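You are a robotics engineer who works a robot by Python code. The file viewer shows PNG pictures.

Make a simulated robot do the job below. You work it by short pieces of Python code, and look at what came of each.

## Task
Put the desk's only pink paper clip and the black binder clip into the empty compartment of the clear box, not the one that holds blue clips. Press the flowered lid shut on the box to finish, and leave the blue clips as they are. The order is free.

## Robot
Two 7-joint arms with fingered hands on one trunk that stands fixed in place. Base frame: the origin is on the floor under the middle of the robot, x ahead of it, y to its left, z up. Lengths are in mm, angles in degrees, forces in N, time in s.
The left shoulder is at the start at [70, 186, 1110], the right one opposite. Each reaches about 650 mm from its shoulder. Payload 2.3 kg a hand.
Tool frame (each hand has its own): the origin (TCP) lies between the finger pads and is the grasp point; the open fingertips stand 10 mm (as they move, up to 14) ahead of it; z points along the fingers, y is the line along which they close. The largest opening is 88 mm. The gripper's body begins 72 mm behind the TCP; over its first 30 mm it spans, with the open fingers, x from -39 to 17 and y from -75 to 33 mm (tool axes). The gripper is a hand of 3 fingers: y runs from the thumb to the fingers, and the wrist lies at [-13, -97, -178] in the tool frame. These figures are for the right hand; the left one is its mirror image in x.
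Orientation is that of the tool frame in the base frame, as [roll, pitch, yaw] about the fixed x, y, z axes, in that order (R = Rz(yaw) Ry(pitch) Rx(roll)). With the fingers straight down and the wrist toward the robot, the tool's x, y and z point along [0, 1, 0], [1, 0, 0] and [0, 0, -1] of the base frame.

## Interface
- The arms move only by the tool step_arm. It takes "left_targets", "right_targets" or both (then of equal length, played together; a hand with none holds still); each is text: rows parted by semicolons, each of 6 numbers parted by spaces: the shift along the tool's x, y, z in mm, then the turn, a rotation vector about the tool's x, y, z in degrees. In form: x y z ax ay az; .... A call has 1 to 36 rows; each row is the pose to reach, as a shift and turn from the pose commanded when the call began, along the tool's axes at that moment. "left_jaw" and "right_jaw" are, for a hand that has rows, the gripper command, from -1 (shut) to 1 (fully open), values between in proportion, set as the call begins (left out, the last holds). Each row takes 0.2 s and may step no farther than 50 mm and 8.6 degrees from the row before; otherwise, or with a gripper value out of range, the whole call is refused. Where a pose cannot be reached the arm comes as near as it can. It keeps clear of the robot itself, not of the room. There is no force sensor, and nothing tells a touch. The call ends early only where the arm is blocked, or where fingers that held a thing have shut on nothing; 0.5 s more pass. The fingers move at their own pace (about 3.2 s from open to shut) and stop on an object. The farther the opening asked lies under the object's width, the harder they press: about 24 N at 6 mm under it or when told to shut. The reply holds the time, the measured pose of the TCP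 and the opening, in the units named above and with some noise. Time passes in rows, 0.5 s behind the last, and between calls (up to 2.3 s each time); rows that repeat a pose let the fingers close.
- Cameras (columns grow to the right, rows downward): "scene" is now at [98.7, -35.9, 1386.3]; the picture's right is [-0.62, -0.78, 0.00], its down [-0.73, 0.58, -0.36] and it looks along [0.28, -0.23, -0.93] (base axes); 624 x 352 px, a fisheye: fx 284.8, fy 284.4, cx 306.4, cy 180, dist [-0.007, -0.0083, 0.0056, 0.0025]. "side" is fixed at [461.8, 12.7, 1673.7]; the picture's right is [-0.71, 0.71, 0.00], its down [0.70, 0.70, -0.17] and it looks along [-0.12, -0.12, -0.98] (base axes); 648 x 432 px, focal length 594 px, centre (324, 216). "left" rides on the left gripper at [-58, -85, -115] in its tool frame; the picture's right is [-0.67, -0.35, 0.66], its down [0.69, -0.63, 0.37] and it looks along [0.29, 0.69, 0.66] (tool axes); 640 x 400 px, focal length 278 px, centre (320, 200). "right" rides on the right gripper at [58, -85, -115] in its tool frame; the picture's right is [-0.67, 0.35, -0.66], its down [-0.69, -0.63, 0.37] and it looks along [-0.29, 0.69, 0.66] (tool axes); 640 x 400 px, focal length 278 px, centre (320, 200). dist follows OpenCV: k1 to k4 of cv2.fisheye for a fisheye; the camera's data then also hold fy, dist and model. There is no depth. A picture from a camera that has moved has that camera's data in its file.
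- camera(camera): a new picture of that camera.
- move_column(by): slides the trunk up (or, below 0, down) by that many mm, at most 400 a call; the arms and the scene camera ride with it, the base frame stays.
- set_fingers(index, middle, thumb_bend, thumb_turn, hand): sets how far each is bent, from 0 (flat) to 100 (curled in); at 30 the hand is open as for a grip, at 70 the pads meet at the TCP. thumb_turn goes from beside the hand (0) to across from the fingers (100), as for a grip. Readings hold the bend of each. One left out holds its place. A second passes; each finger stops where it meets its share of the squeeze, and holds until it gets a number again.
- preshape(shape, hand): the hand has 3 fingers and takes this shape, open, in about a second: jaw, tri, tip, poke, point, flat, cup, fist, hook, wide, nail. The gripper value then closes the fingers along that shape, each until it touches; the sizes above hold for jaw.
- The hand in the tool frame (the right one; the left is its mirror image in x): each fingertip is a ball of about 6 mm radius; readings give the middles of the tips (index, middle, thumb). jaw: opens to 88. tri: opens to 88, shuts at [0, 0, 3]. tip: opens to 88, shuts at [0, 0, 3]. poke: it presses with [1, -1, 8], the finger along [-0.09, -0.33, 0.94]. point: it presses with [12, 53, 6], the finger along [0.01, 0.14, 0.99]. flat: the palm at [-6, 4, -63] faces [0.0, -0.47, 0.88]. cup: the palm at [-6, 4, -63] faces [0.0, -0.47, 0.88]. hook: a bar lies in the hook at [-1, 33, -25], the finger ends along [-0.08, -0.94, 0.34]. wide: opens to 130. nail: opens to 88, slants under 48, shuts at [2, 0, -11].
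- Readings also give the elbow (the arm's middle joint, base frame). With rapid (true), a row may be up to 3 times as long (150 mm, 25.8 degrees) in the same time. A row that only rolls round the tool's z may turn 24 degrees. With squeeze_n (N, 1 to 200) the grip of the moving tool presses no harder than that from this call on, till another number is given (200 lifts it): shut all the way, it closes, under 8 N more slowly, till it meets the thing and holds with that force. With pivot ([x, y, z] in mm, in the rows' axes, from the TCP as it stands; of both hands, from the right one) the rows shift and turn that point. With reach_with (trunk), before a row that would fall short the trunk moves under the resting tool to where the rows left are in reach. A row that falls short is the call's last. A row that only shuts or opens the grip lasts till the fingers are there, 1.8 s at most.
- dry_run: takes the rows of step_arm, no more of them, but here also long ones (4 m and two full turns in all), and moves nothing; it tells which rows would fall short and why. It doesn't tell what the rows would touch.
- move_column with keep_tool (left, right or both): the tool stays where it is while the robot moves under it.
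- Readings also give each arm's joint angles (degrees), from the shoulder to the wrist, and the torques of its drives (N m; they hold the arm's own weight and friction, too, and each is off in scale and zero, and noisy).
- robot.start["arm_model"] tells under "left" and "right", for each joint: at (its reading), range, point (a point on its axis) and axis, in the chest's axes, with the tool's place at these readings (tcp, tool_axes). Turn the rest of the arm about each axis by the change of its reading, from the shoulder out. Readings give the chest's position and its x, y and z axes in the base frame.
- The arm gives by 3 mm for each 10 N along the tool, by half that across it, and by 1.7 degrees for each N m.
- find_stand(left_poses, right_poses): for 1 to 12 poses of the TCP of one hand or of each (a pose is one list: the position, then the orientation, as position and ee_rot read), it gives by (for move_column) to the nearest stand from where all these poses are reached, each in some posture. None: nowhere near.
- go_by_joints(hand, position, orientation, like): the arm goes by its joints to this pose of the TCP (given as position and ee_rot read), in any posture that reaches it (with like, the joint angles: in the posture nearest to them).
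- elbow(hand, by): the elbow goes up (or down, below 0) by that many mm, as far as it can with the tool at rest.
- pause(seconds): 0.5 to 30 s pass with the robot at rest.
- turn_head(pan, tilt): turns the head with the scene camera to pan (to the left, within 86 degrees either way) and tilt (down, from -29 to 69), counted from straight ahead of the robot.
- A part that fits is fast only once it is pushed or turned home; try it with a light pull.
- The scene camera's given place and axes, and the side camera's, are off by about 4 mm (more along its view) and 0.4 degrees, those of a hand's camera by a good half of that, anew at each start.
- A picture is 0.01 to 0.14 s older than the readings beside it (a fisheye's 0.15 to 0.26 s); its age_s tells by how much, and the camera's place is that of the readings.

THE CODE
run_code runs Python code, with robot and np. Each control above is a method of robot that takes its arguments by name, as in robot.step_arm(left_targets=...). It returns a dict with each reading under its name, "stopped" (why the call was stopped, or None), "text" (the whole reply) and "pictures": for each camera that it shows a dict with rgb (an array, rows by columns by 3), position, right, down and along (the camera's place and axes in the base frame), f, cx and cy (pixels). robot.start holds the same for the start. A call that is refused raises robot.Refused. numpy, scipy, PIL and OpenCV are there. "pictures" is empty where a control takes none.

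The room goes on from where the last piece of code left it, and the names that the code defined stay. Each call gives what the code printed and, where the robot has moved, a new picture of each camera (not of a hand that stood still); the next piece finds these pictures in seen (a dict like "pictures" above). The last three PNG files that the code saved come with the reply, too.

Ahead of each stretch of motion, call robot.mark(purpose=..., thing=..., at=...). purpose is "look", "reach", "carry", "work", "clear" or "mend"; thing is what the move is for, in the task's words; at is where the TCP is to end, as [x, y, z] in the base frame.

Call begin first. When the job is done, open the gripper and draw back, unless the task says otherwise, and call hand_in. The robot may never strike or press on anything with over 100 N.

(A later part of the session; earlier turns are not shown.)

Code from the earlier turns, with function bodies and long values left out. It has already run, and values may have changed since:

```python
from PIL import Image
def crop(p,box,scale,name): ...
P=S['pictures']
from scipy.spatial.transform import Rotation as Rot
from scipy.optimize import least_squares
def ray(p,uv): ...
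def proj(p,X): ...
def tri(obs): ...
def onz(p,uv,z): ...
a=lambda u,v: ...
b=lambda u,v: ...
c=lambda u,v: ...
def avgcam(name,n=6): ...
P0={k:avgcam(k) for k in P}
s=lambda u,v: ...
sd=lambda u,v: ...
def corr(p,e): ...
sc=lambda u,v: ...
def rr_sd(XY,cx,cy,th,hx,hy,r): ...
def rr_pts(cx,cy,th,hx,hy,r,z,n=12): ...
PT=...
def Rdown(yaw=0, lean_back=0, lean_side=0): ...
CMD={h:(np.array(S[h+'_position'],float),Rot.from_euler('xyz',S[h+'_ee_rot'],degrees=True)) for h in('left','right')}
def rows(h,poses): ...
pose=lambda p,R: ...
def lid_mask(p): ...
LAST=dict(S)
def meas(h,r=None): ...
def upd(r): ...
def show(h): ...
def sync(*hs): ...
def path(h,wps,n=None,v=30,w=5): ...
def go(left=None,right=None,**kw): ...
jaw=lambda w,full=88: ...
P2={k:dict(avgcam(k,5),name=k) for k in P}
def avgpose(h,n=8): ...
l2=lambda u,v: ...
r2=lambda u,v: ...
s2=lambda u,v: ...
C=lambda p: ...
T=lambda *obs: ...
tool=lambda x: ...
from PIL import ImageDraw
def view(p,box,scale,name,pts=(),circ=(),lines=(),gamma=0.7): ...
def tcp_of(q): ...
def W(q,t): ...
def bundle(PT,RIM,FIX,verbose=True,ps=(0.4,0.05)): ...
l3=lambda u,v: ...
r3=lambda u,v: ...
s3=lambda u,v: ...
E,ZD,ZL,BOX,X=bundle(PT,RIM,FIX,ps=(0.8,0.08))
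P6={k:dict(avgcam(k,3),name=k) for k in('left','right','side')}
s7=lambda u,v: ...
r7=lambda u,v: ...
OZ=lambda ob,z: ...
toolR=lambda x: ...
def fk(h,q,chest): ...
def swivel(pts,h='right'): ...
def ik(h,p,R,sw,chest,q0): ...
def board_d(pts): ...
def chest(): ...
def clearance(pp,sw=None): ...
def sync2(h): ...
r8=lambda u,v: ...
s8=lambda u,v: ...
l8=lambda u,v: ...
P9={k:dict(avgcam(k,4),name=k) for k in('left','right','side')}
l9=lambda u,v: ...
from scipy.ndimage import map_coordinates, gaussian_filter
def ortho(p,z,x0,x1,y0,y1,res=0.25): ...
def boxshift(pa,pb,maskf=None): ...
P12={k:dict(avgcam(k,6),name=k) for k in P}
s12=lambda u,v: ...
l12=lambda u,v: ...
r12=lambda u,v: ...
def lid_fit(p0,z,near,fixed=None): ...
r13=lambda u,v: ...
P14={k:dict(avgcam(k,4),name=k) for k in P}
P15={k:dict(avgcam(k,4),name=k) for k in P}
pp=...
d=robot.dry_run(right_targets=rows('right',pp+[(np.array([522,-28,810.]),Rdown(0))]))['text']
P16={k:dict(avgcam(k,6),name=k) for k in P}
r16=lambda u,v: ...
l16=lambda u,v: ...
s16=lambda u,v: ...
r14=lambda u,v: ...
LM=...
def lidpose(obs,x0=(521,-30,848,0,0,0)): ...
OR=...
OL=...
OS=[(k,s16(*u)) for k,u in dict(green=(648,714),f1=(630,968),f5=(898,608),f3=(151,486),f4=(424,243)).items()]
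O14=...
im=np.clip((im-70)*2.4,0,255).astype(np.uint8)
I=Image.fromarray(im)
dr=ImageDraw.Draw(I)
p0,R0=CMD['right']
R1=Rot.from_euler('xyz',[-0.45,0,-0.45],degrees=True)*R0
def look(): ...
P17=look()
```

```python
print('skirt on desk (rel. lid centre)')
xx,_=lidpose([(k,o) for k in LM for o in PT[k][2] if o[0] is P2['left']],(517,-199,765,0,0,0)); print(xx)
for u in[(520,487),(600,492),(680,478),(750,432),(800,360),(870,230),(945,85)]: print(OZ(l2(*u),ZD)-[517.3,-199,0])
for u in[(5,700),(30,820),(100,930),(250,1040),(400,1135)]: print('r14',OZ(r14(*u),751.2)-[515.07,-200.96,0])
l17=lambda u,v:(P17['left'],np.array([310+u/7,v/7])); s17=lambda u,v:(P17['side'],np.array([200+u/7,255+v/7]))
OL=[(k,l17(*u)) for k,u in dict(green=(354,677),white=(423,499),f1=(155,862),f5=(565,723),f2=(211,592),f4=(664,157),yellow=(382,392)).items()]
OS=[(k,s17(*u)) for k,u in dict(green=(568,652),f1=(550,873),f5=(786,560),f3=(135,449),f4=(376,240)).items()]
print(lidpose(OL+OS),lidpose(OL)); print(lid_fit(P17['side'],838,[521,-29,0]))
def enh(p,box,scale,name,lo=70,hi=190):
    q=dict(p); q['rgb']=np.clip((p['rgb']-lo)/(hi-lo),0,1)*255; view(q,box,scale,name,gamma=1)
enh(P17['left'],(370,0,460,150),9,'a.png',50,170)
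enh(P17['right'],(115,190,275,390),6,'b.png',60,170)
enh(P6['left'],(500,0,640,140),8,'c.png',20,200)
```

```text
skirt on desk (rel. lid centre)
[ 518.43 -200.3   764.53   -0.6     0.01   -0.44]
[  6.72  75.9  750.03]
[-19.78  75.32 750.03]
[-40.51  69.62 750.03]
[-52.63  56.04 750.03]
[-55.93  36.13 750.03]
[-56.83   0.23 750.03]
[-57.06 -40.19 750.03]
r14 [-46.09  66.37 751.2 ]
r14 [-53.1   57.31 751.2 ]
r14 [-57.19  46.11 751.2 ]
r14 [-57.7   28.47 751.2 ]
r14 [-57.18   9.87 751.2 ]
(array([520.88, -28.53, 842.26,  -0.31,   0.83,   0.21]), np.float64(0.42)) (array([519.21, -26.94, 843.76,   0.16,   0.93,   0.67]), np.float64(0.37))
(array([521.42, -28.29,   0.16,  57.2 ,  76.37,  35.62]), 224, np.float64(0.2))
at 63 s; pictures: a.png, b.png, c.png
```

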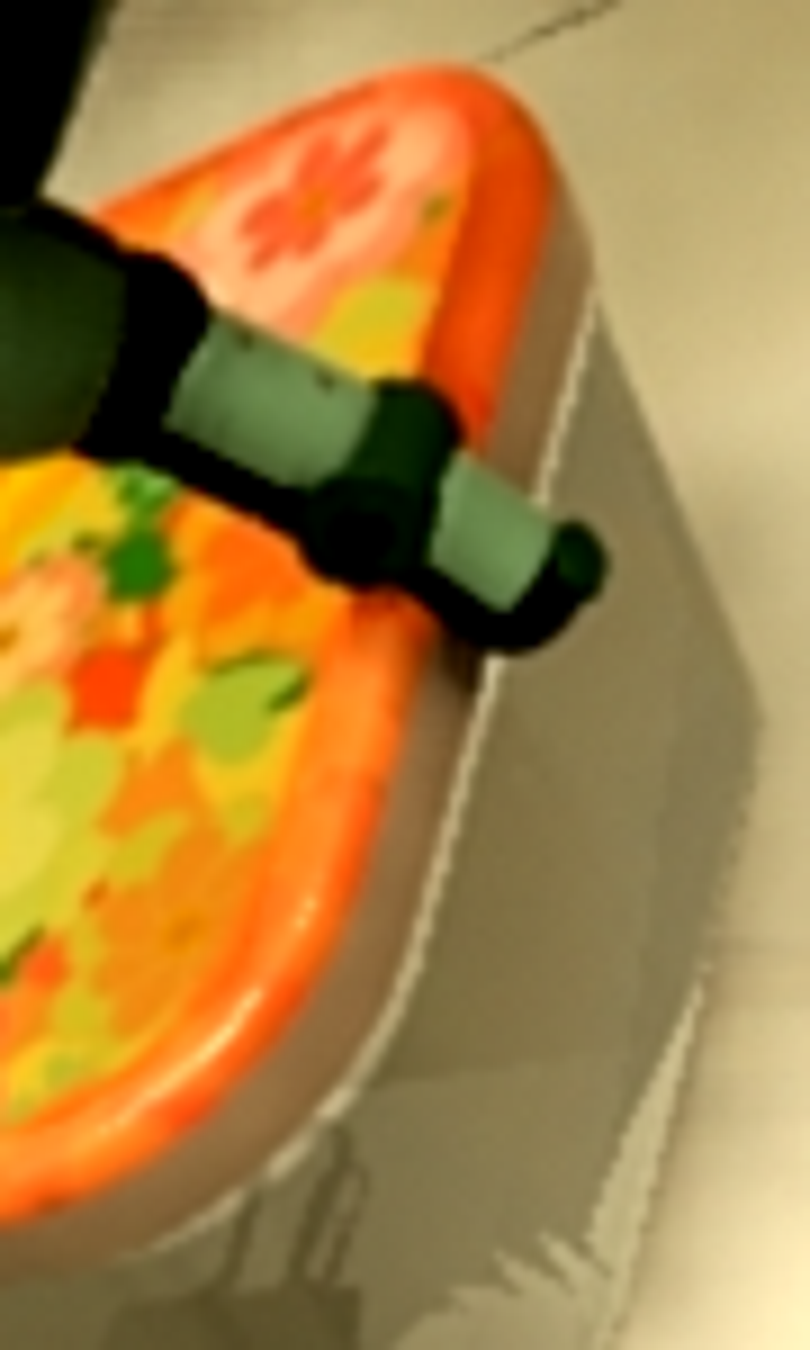

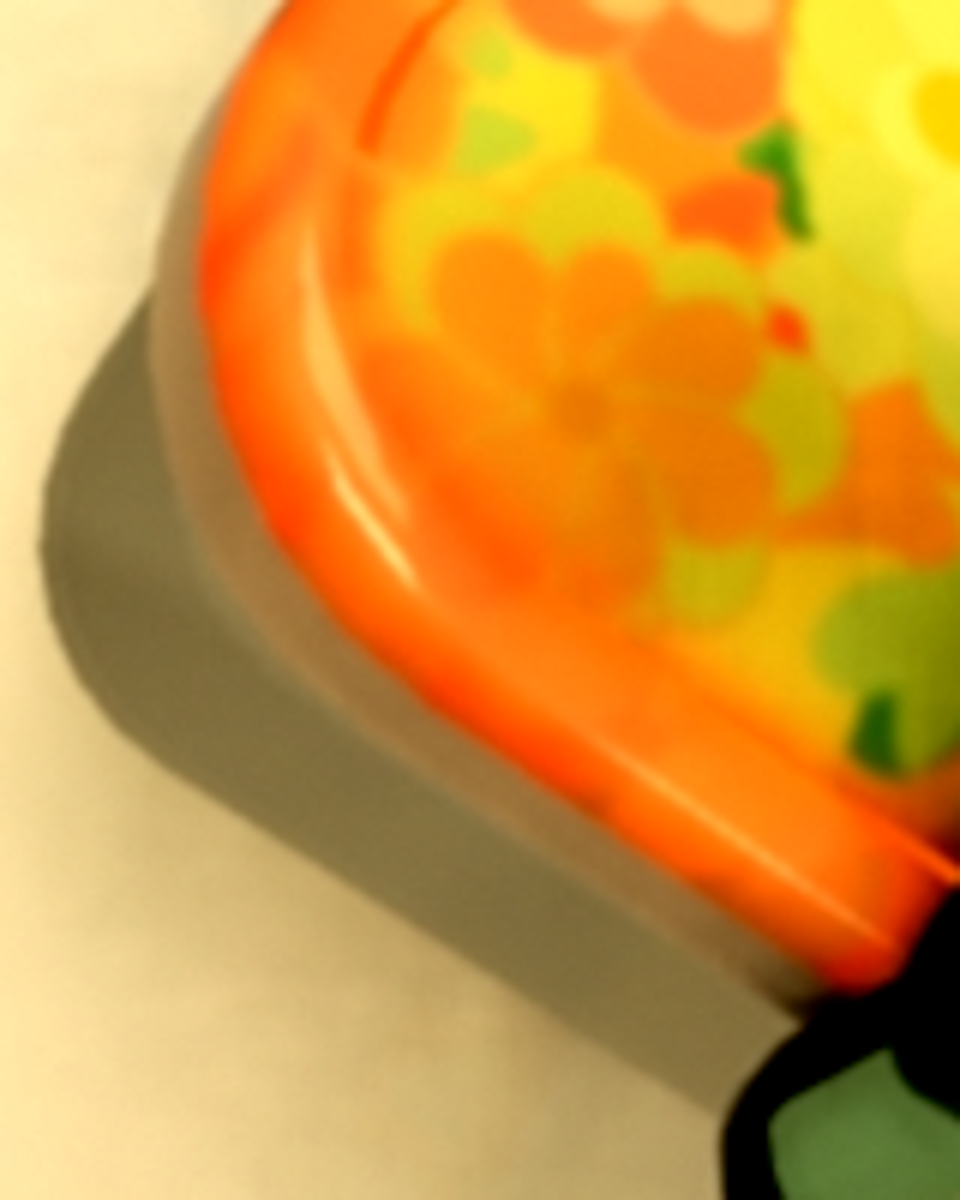

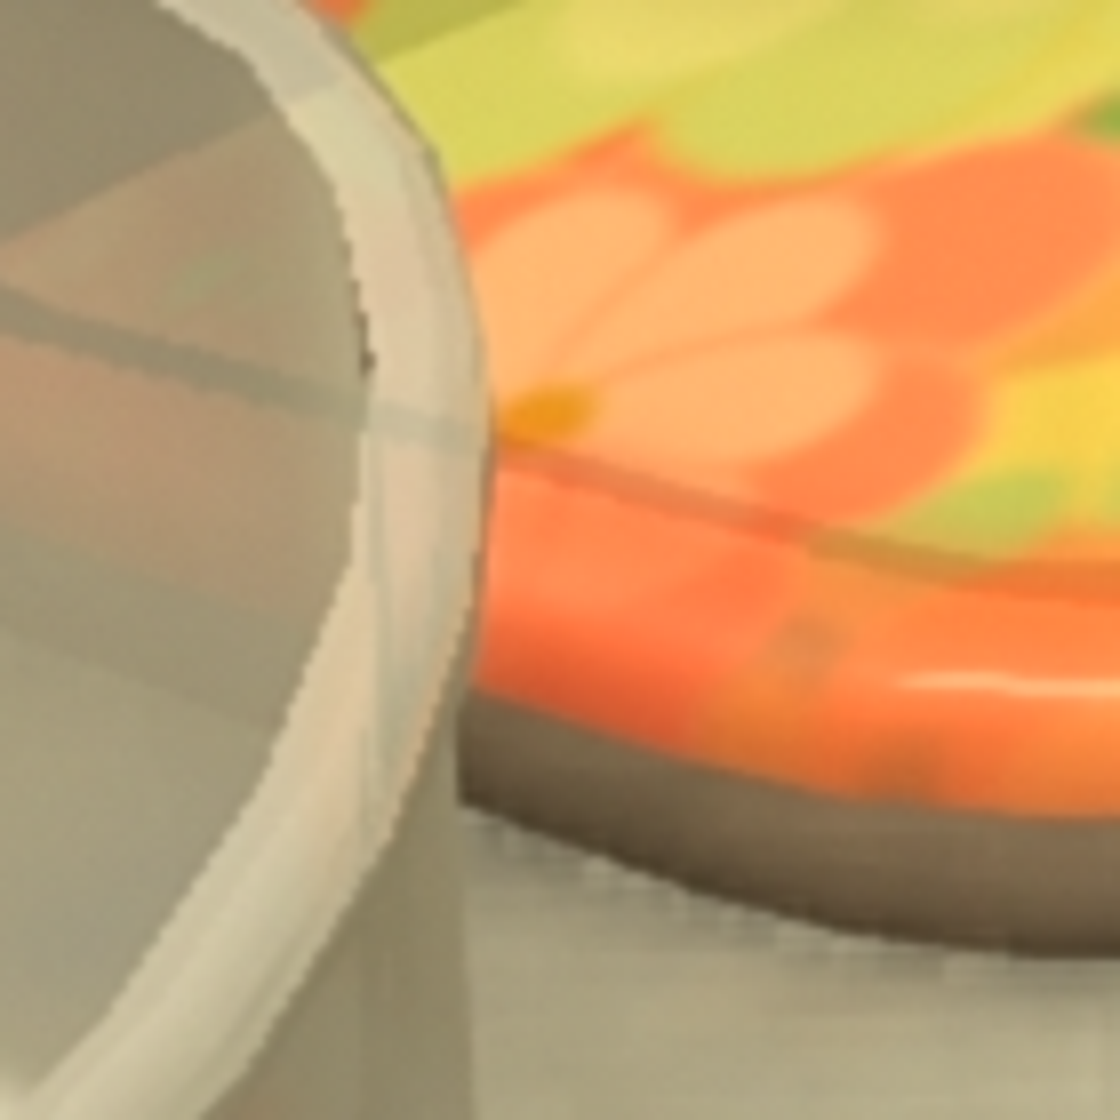

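```python
def prof(p,z,axis,c0,c1,s0,s1,ch_=1):
    cs=np.arange(c0,c1,0.25); ss=np.arange(s0,s1,0.5); A,B=np.meshgrid(cs,ss,indexing='ij')
    Q=np.stack([A.ravel(),B.ravel()] if axis=='x' else [B.ravel(),A.ravel()],1)
    uv=proj(C(p),np.c_[Q,np.full(len(Q),z)])-.5
    return cs,map_coordinates(np.asarray(p['rgb'])[...,ch_].astype(float),[uv[:,1],uv[:,0]],order=3).reshape(A.shape).mean(1)
def plot(rows_,name):
    Wd,H=330,200; I=Image.new('RGB',(Wd*4,H*len(rows_)),'white'); d=ImageDraw.Draw(I)
    for j,(lab,p,z,sx,sy) in enumerate(rows_):
        for i,(ax,c0) in enumerate([('x',456),('x',566),('y',-112),('y',36)]):
            for t in range(0,21,2): d.line([(i*Wd+10+t*15,j*H+15),(i*Wd+10+t*15,j*H+180)],fill=(220,220,220)); d.text((i*Wd+t*15,j*H+182),str(c0+t),fill='black')
            for ch_,col in((0,'red'),(1,'green')):
                cs,v=prof(p,z,ax,c0,c0+20,*(sx if ax=='x' else sy),ch_)
                d.line([(i*Wd+10+(c_-c0)*15,j*H+175-155*(w-v.min())/(np.ptp(v)+1e-6)) for c_,w in zip(cs,v)],fill=col)
            d.text((i*Wd+10,j*H+2),f'{lab} {ax} range {np.ptp(v):.0f}',fill='black')
    I.save(name)
plot([('side box',P15['side'],827,(-20,5),(502,540)),('side lid',P17['side'],836,(0,12),(502,540)),('left box',P15['left'],827,(-70,-45),(502,540)),('left lid',P17['left'],827,(-20,0),(502,540)),('right12 box',P12['right'],827,(-20,5),(502,540)),('left12 box',P12['left'],827,(-70,-45),(502,540))],'a.png')
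im=ortho(P12['right'],827,450,590,-120,60,1/7); Image.fromarray(np.clip((im-70)*2.2,0,255).astype(np.uint8)).save('b.png')
A=ortho(P15['left'],827,450,590,-120,60,1/5);B=ortho(P17['left'],827,450,590,-120,60,1/5); Image.fromarray(np.clip((np.vstack([A,B])-50)*2,0,255).astype(np.uint8)).save('c.png')
print(P12['left']['position'],P15['left']['position'],P16['left']['position'],P17['left']['position'])
```

```text
[ 332.8  174.7 1024.6] [ 332.8  176.6 1025.4] [ 333.5  176.7 1026. ] [ 331.2  177.6 1025.5]
at 63 s; pictures: a.png, b.png, c.png
```

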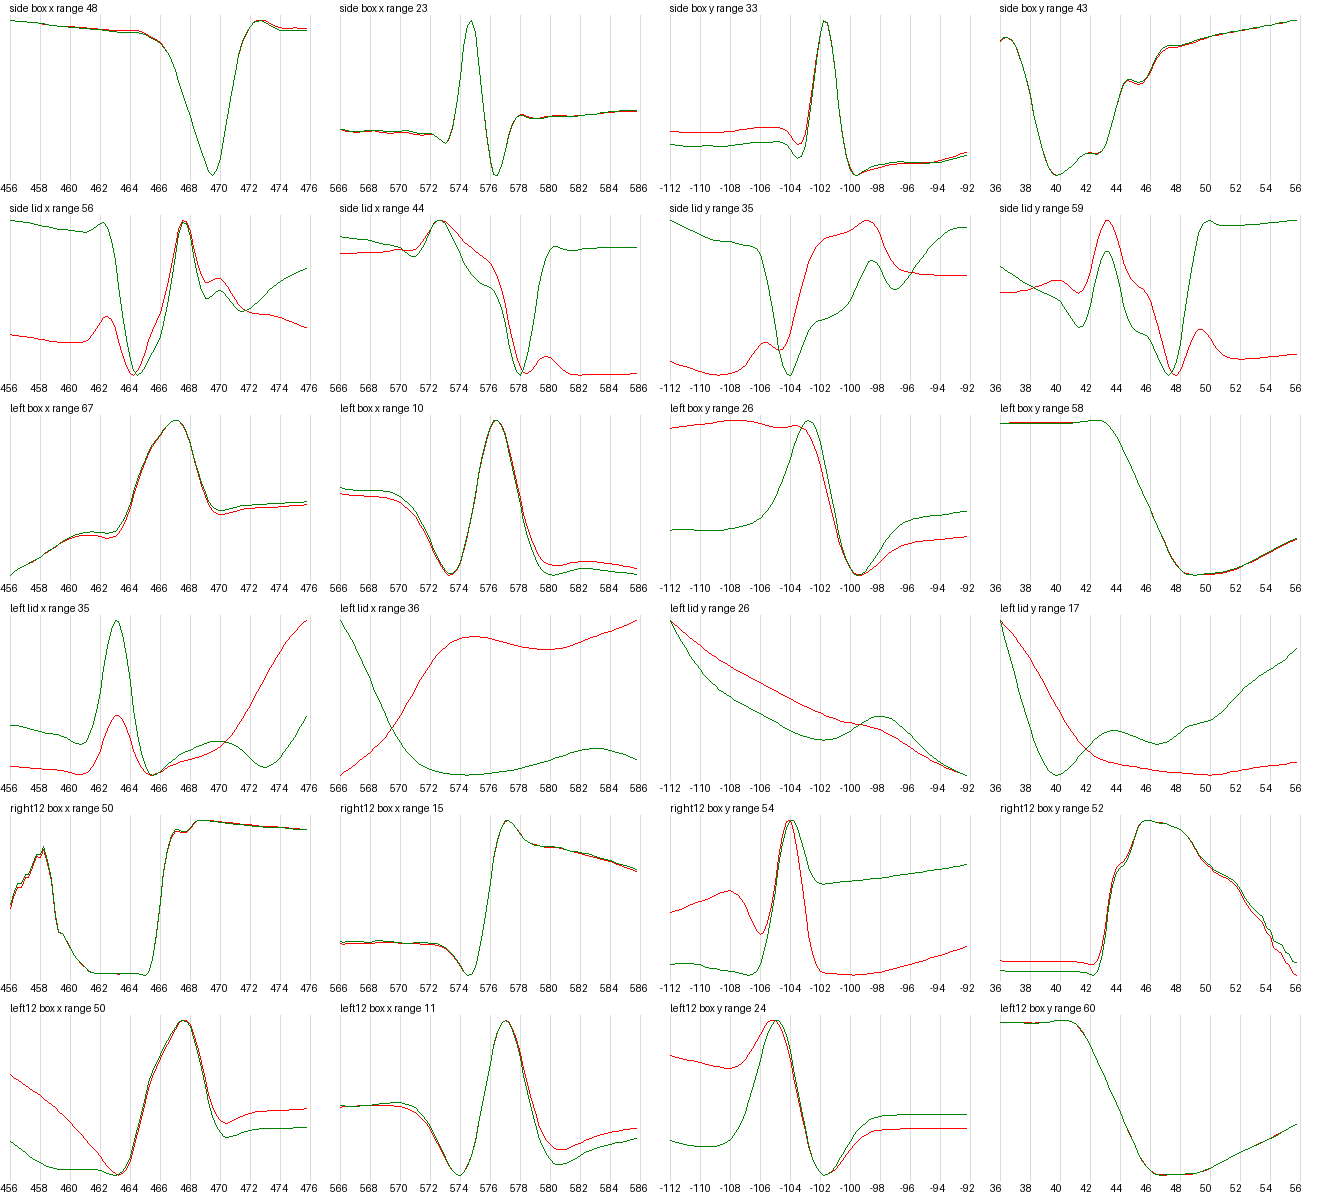

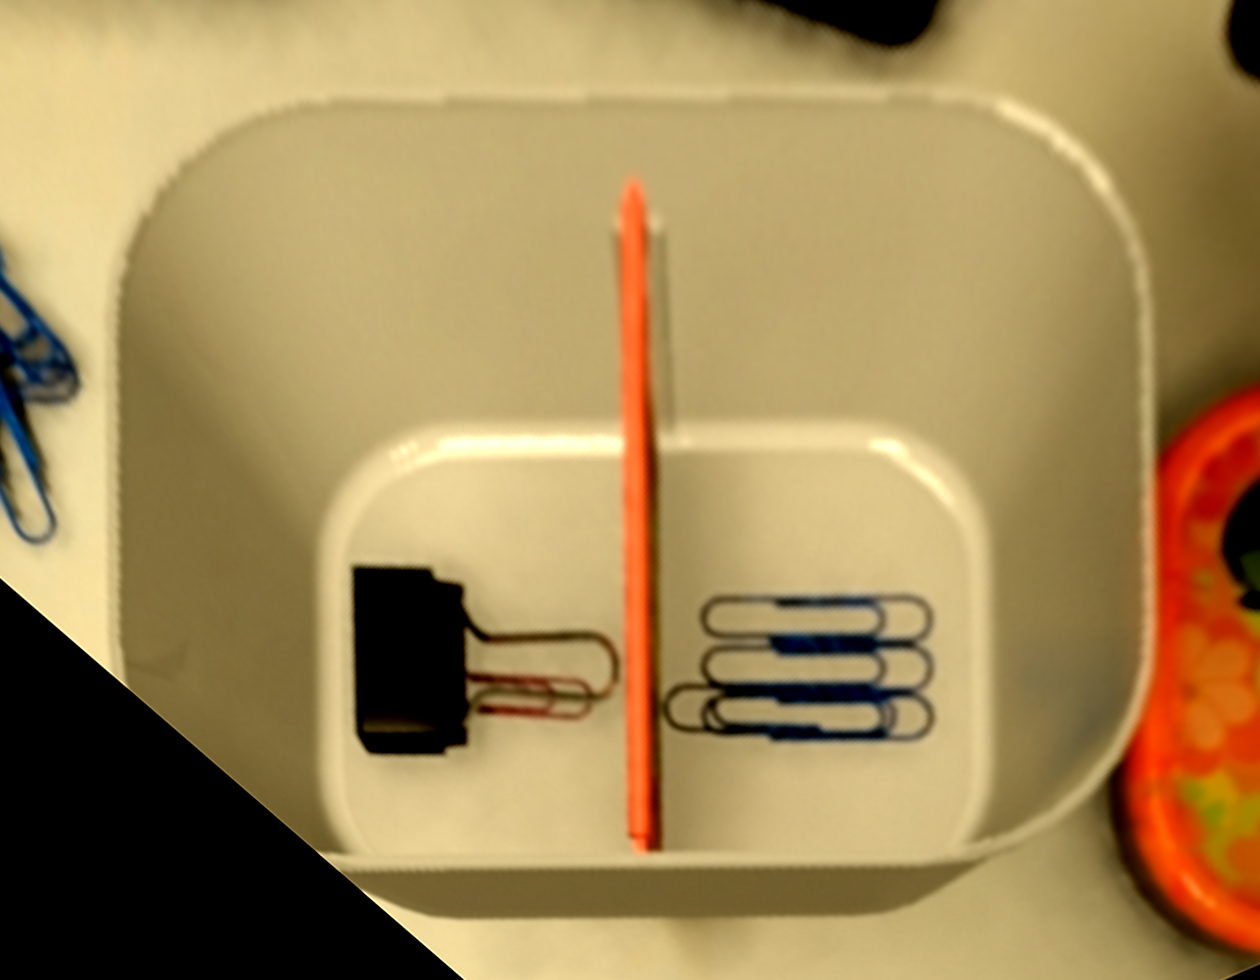

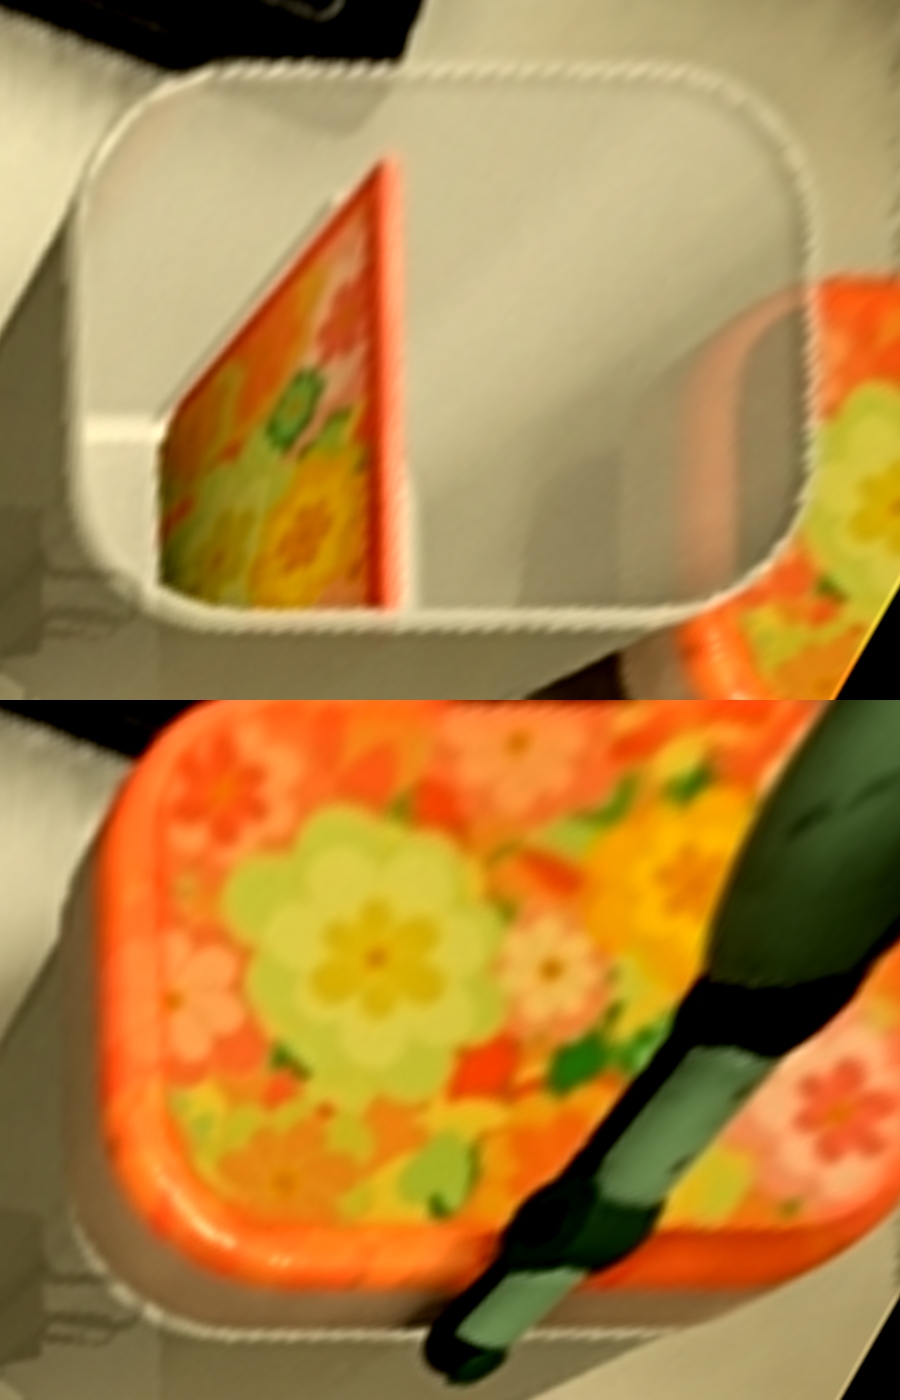

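```python
def jac(h,q):
    t0,R0,_=fk(h,q,np.zeros(3)); J=np.zeros((6,7))
    for i in range(7):
        d=np.zeros(7); d[i]=0.01; t,R_,_=fk(h,q+d,np.zeros(3)); J[:,i]=np.r_[(t-t0)/1000,(R_*R0.inv()).as_rotvec()]/np.radians(0.01)
    return J
TAU0=np.array([6.6,0.5,1.36,-0.9,-0.1,-0.08,0.04])
def wrench(tau0=None):
    J=jac('right',np.array(LAST['right_joint angles'])); w=1/np.array([.45,.45,.25,.25,.1,.1,.05])
    return -np.linalg.lstsq(J.T*w[:,None],(np.array(LAST['right_joint torques'])-(TAU0 if tau0 is None else tau0))*w,rcond=None)[0]
print('wrench',wrench())
robot.mark(purpose='work',thing='flowered lid',at=[524,-26,820])
p0,R0=CMD['right']; R1=Rot.from_euler('y',-0.8,degrees=True)*R0
r=go(right=[(p0+d,R1) for d in np.array([(0,0,-2),(0,0,-4),(0,0,-6)])])
print('wrench',wrench(),CMD['right'][0])
P18=look()
print('outline',lid_fit(P18['side'],832,[521,-29,0]))
```

```text
wrench [-5.9  -3.82 14.78  0.64 -0.38  0.32]
right
  position=[522.3, -25.9, 829.7]
  ee_rot=[-179.7, 0.4, 89.5]
  grip_width=114.0
  bend=[22.0, 22.0, 0.0, 100.0]
  fingertips=[[5.5, 62.4, -6.4], [-9.0, 62.2, -3.9], [0.2, -63.7, -5.4]]
  joint torques=[-2.09, 0.17, -0.85, 1.19, 0.4, 0.2, -0.12]
  elbow=[294.5, -149.7, 1128.9]
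  stopped None t 64.5 chest [-1.0, 1.9, 1177.0]
wrench [-12.45  -7.08  27.02   1.17  -0.73   0.52] [525.3 -25.5 820. ]
[522.08 -26.99 829.76]
outline (array([521.06, -28.51,   0.11,  57.44,  76.84,  35.73]), 222, np.float64(0.17))
at 64 s; pictures: scene, side, b.png, a.png, c.png
```

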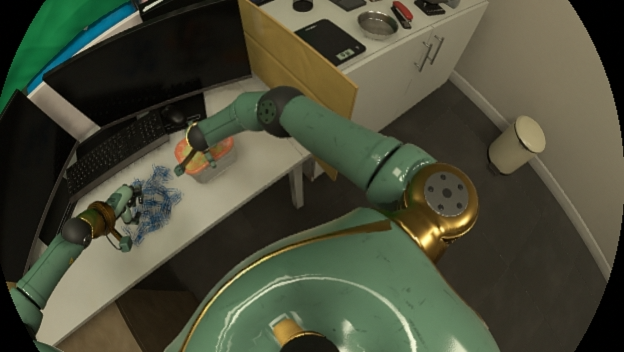

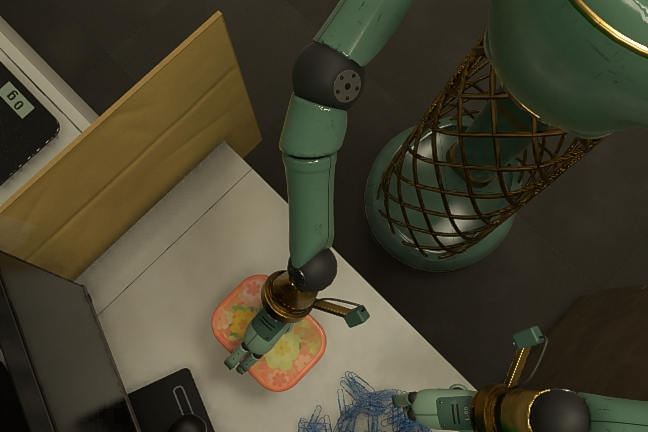

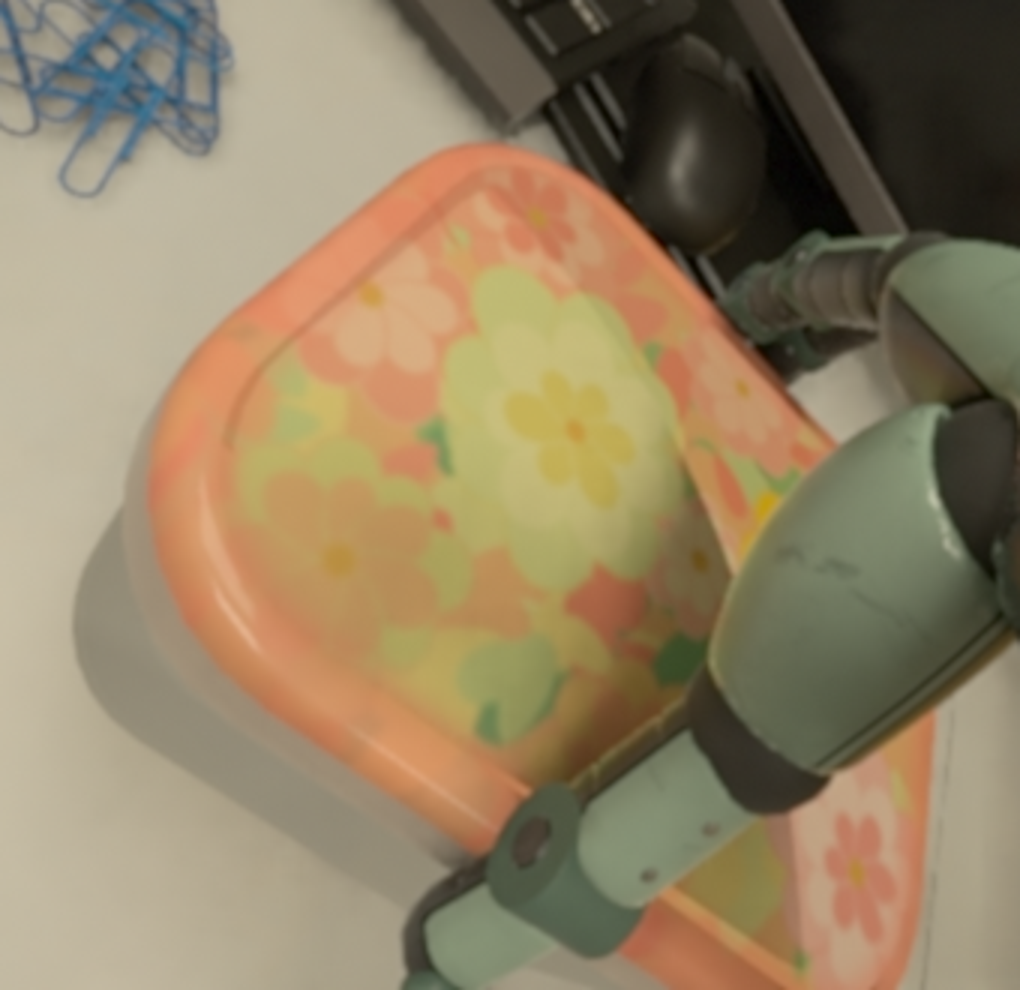

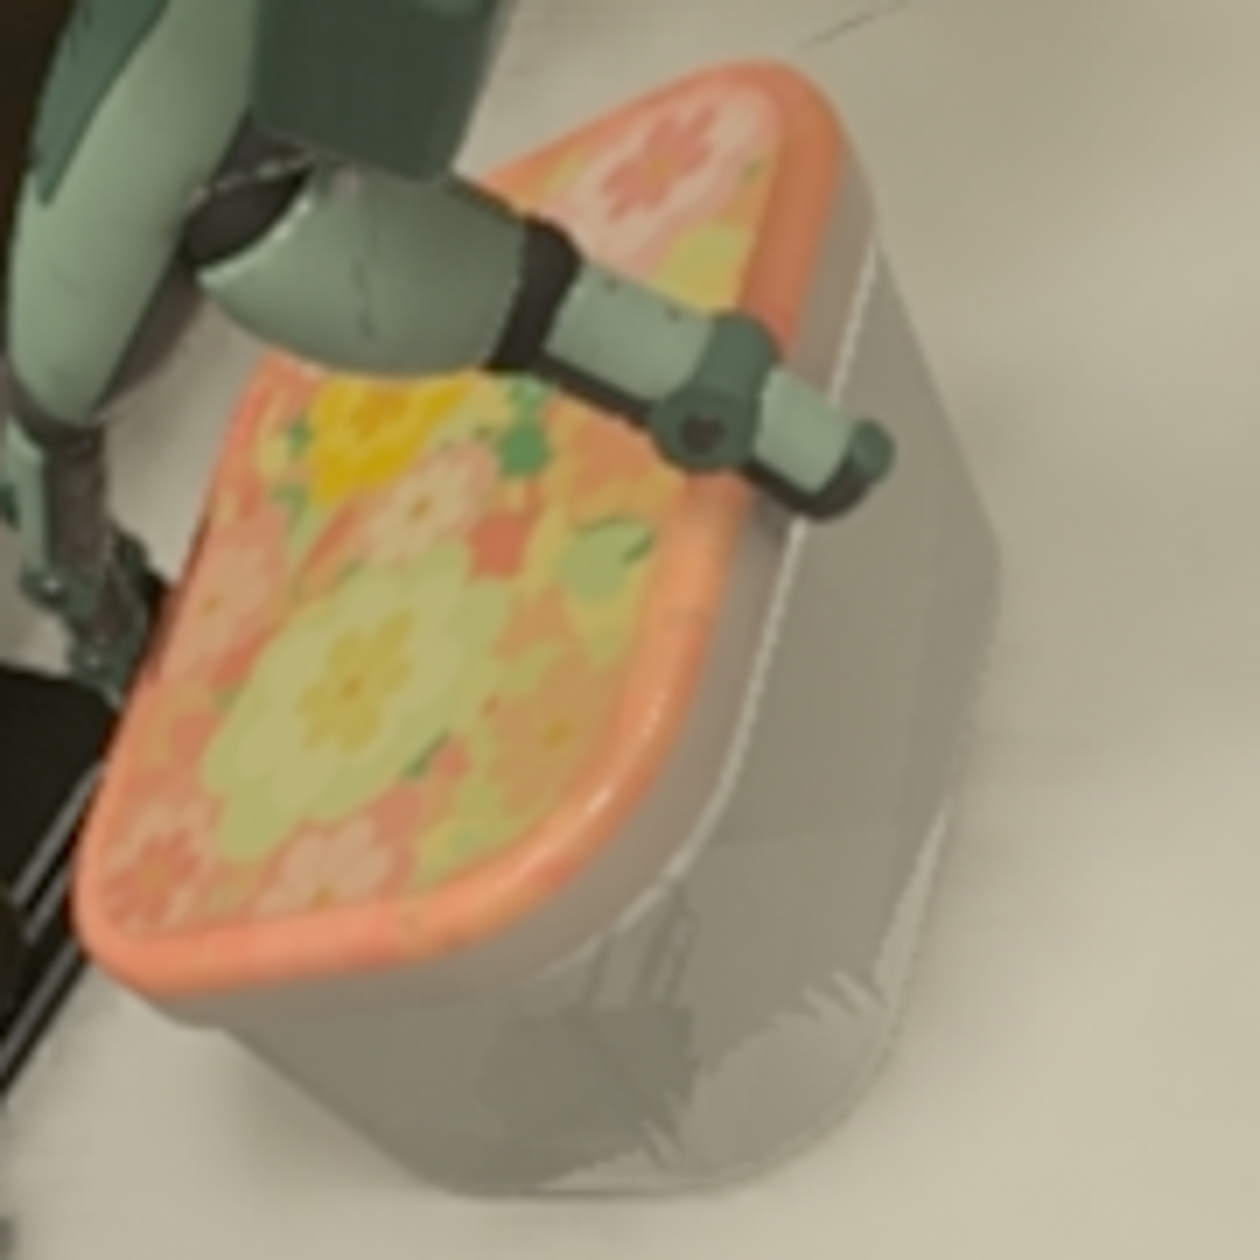

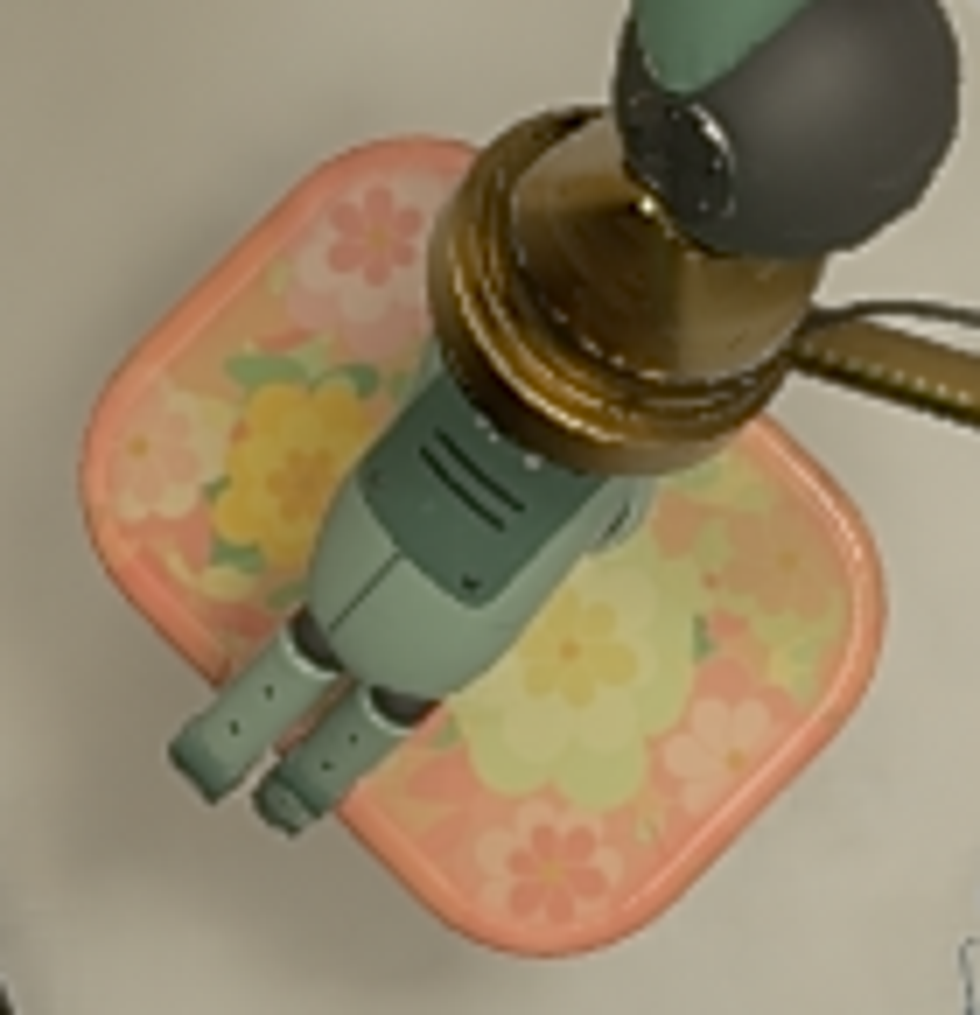

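```python
def hp(p,s0=0.7,s1=5):
    g=np.log(np.asarray(p['rgb'])[...,0]+10.); return gaussian_filter(g,s0)-gaussian_filter(g,s1)
def grid(x0,x1,y0,y1,z,st=1.):
    XX,YY=np.meshgrid(np.arange(x0,x1,st),np.arange(y0,y1,st)); return np.stack([XX.ravel(),YY.ravel(),np.full(XX.size,z)],1)
def register(pa,pb,Q):
    ca,cb=C(pa),C(pb); H_,W_=pa['rgb'].shape[:2]
    ok=lambda uv:(uv[:,0]>8)&(uv[:,0]<W_-8)&(uv[:,1]>8)&(uv[:,1]<H_-8)
    Q=Q[ok(proj(ca,Q))&ok(proj(cb,Q))]
    def samp(I,p,Q): uv=proj(p,Q)-.5; return map_coordinates(I,[uv[:,1],uv[:,0]],order=1)
    x=np.zeros(3)
    for s0 in(2.5,0.8):
        A,B=hp(pa,s0,8),hp(pb,s0,8); a0=samp(A,ca,Q)
        x=least_squares(lambda x:samp(B,cb,Q-x)-a0,x,loss='soft_l1',f_scale=.05).x
    q=dict(pb); q['position']=pb['position']+x; return q,x
QL=np.r_[grid(420,600,95,240,752),grid(352,375,-150,200,750),grid(640,680,-90,-40,754)]
QR=grid(440,600,72,200,752,.7)
Ls=[P15['left']]; Rs=[P16['right']]
for Pn in(P16,P17,P18):
    q,x=register(P15['left'],Pn['left'],QL); Ls.append(q); print('left',x)
for Pn in(P17,P18):
    q,x=register(P16['right'],Pn['right'],QR); Rs.append(q); print('right',x)
def edge(p,z,ax,c0,c1,s0,s1,sg):
    cs,v=prof(p,z,ax,c0,c1,s0,s1); g=sg*np.gradient(v); i=g.argmax(); w=np.maximum(g-g[i]*.5,0)*(np.abs(cs-cs[i])<2.5); return round((cs*w).sum()/w.sum(),2)
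for q in Ls: print('left foot y',edge(q,752,'y',30,50,515,540,1),'foot x',edge(q,752,'x',460,480,-70,-55,-1),'rim x',edge(q,827,'x',460,468,-10,8,1),'inner end of white',edge(q,827,'x',463,471,-10,8,-1))
for q in Rs: print('right foot x',edge(q,752,'x',460,480,-20,5,-1))
def pts_on(q,u): return (q,np.array([310+u[0]/7,u[1]/7]))
OL18=[(k,pts_on(Ls[3],u)) for k,u in dict(green=(353,688),white=(419,509),f1=(156,875),f5=(557,735),f2=(211,603),f4=(659,166)).items()]
OS18=[(k,(P18['side'],s17(*u)[1])) for k,u in dict(green=(570,650),f1=(552,871),f5=(789,559),f3=(139,445),f4=(378,238)).items()]
print(lidpose(OL18+OS18))
for nm,q,dd in(('17',Rs[1],dict(green=(573,434),white=(697,565),f1=(538,221),f5=(335,566),f2=(741,391),f4=(850,876))),('18',Rs[2],dict(green=(576,431),white=(699,560),f1=(539,218),f5=(339,561),f2=(743,388),f4=(858,873)))):
    print(nm,lidpose([(k,(q,np.array([100+u[0]/3,70+u[1]/3]))) for k,u in dd.items()]))
Image.fromarray(np.clip((np.vstack([ortho(q,827,450,505,-120,60,1/6) for q in Ls])-50)*2,0,255).astype(np.uint8)).save('c.png')
```

```text
left [-0.68  0.82 -0.91]
left [ 0.61  0.38 -0.25]
left [-0.58  1.44  0.43]
right [0.77 0.98 2.25]
right [1.13 1.26 1.4 ]
left foot y 41.98 foot x 470.37 rim x 463.92 inner end of white 468.17
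left foot y 43.36 foot x 469.92 rim x 465.7 inner end of white 470.23
left foot y 43.63 foot x 469.32 rim x 462.56 inner end of white 464.5
left foot y 43.58 foot x 469.94 rim x 461.89 inner end of white 463.93
right foot x 472.13
right foot x 471.38
right foot x 471.85
(array([520.72, -28.06, 841.49,  -0.77,   1.59,  -0.16]), np.float64(0.36))
17 (array([522.94, -28.63, 845.64,  -0.12,   1.08,   0.06]), np.float64(0.43))
18 (array([522.94, -28.7 , 844.44,  -0.27,   1.65,   0.27]), np.float64(0.5))
at 64 s; pictures: c.png
```

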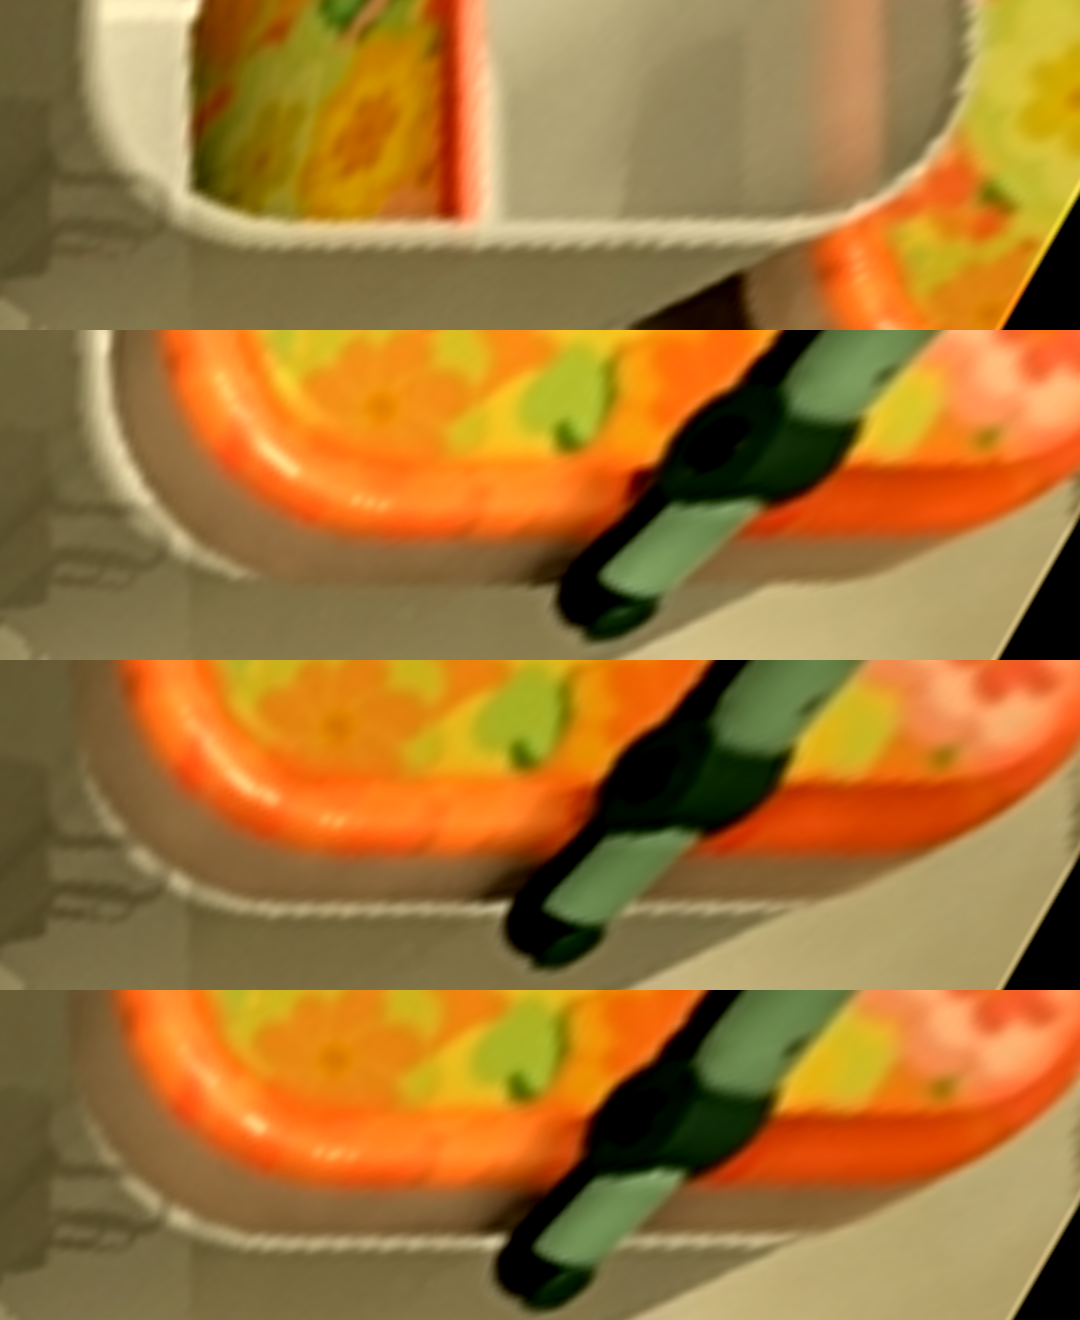

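```python
robot.mark(purpose='mend',thing='flowered lid, caught on the near rim',at=[523.8,-25.8,833.5])
p0,R0=CMD['right']
r=go(right=[(p0+d,R0) for d in np.array([(0,0,6),(-0.3,0,11.5),(-1.5,-0.3,13.5)])])
print(CMD['right'][0])
P19=look()
print('outline',lid_fit(P19['side'],839,[521,-29,0]))
def status(Pn,zl):
    q,x=register(P15['left'],Pn['left'],QL)
    print('left foot y',edge(q,752,'y',30,50,515,540,1),'foot x',edge(q,752,'x',460,480,-70,-55,-1),'rim x',edge(q,827,'x',460,468,-10,8,1))
    q2,x=register(P16['right'],Pn['right'],QR); print('right foot x',edge(q2,752,'x',460,480,-20,5,-1))
    Image.fromarray(np.clip((np.vstack([ortho(w,827,450,540,-120,60,1/6) for w in (Ls[0],q)])-50)*2,0,255).astype(np.uint8)).save('c.png')
    return q,q2
_=status(P19,839)
```

```text
right
  position=[524.9, -27.4, 834.0]
  ee_rot=[179.2, 0.4, 89.6]
  grip_width=113.9
  bend=[22.0, 23.0, 0.0, 100.0]
  fingertips=[[5.6, 61.3, -5.6], [-8.7, 61.0, -4.2], [0.9, -63.6, -5.6]]
  joint torques=[6.01, 0.7, 1.25, -1.23, 0.02, 0.01, -0.01]
  elbow=[294.6, -155.5, 1141.4]
  stopped None t 65.9 chest [7.4, 2.4, 1176.8]
[523.8 -25.8 833.5]
[524.15 -27.32 834.41]
outline (array([522.2 , -27.87,  -0.15,  57.23,  76.43,  35.4 ]), 225, np.float64(0.18))
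left foot y 44.53 foot x 470.09 rim x 463.24
right foot x 472.2
at 66 s; pictures: scene, right, side, b.png, a.png, c.png
```

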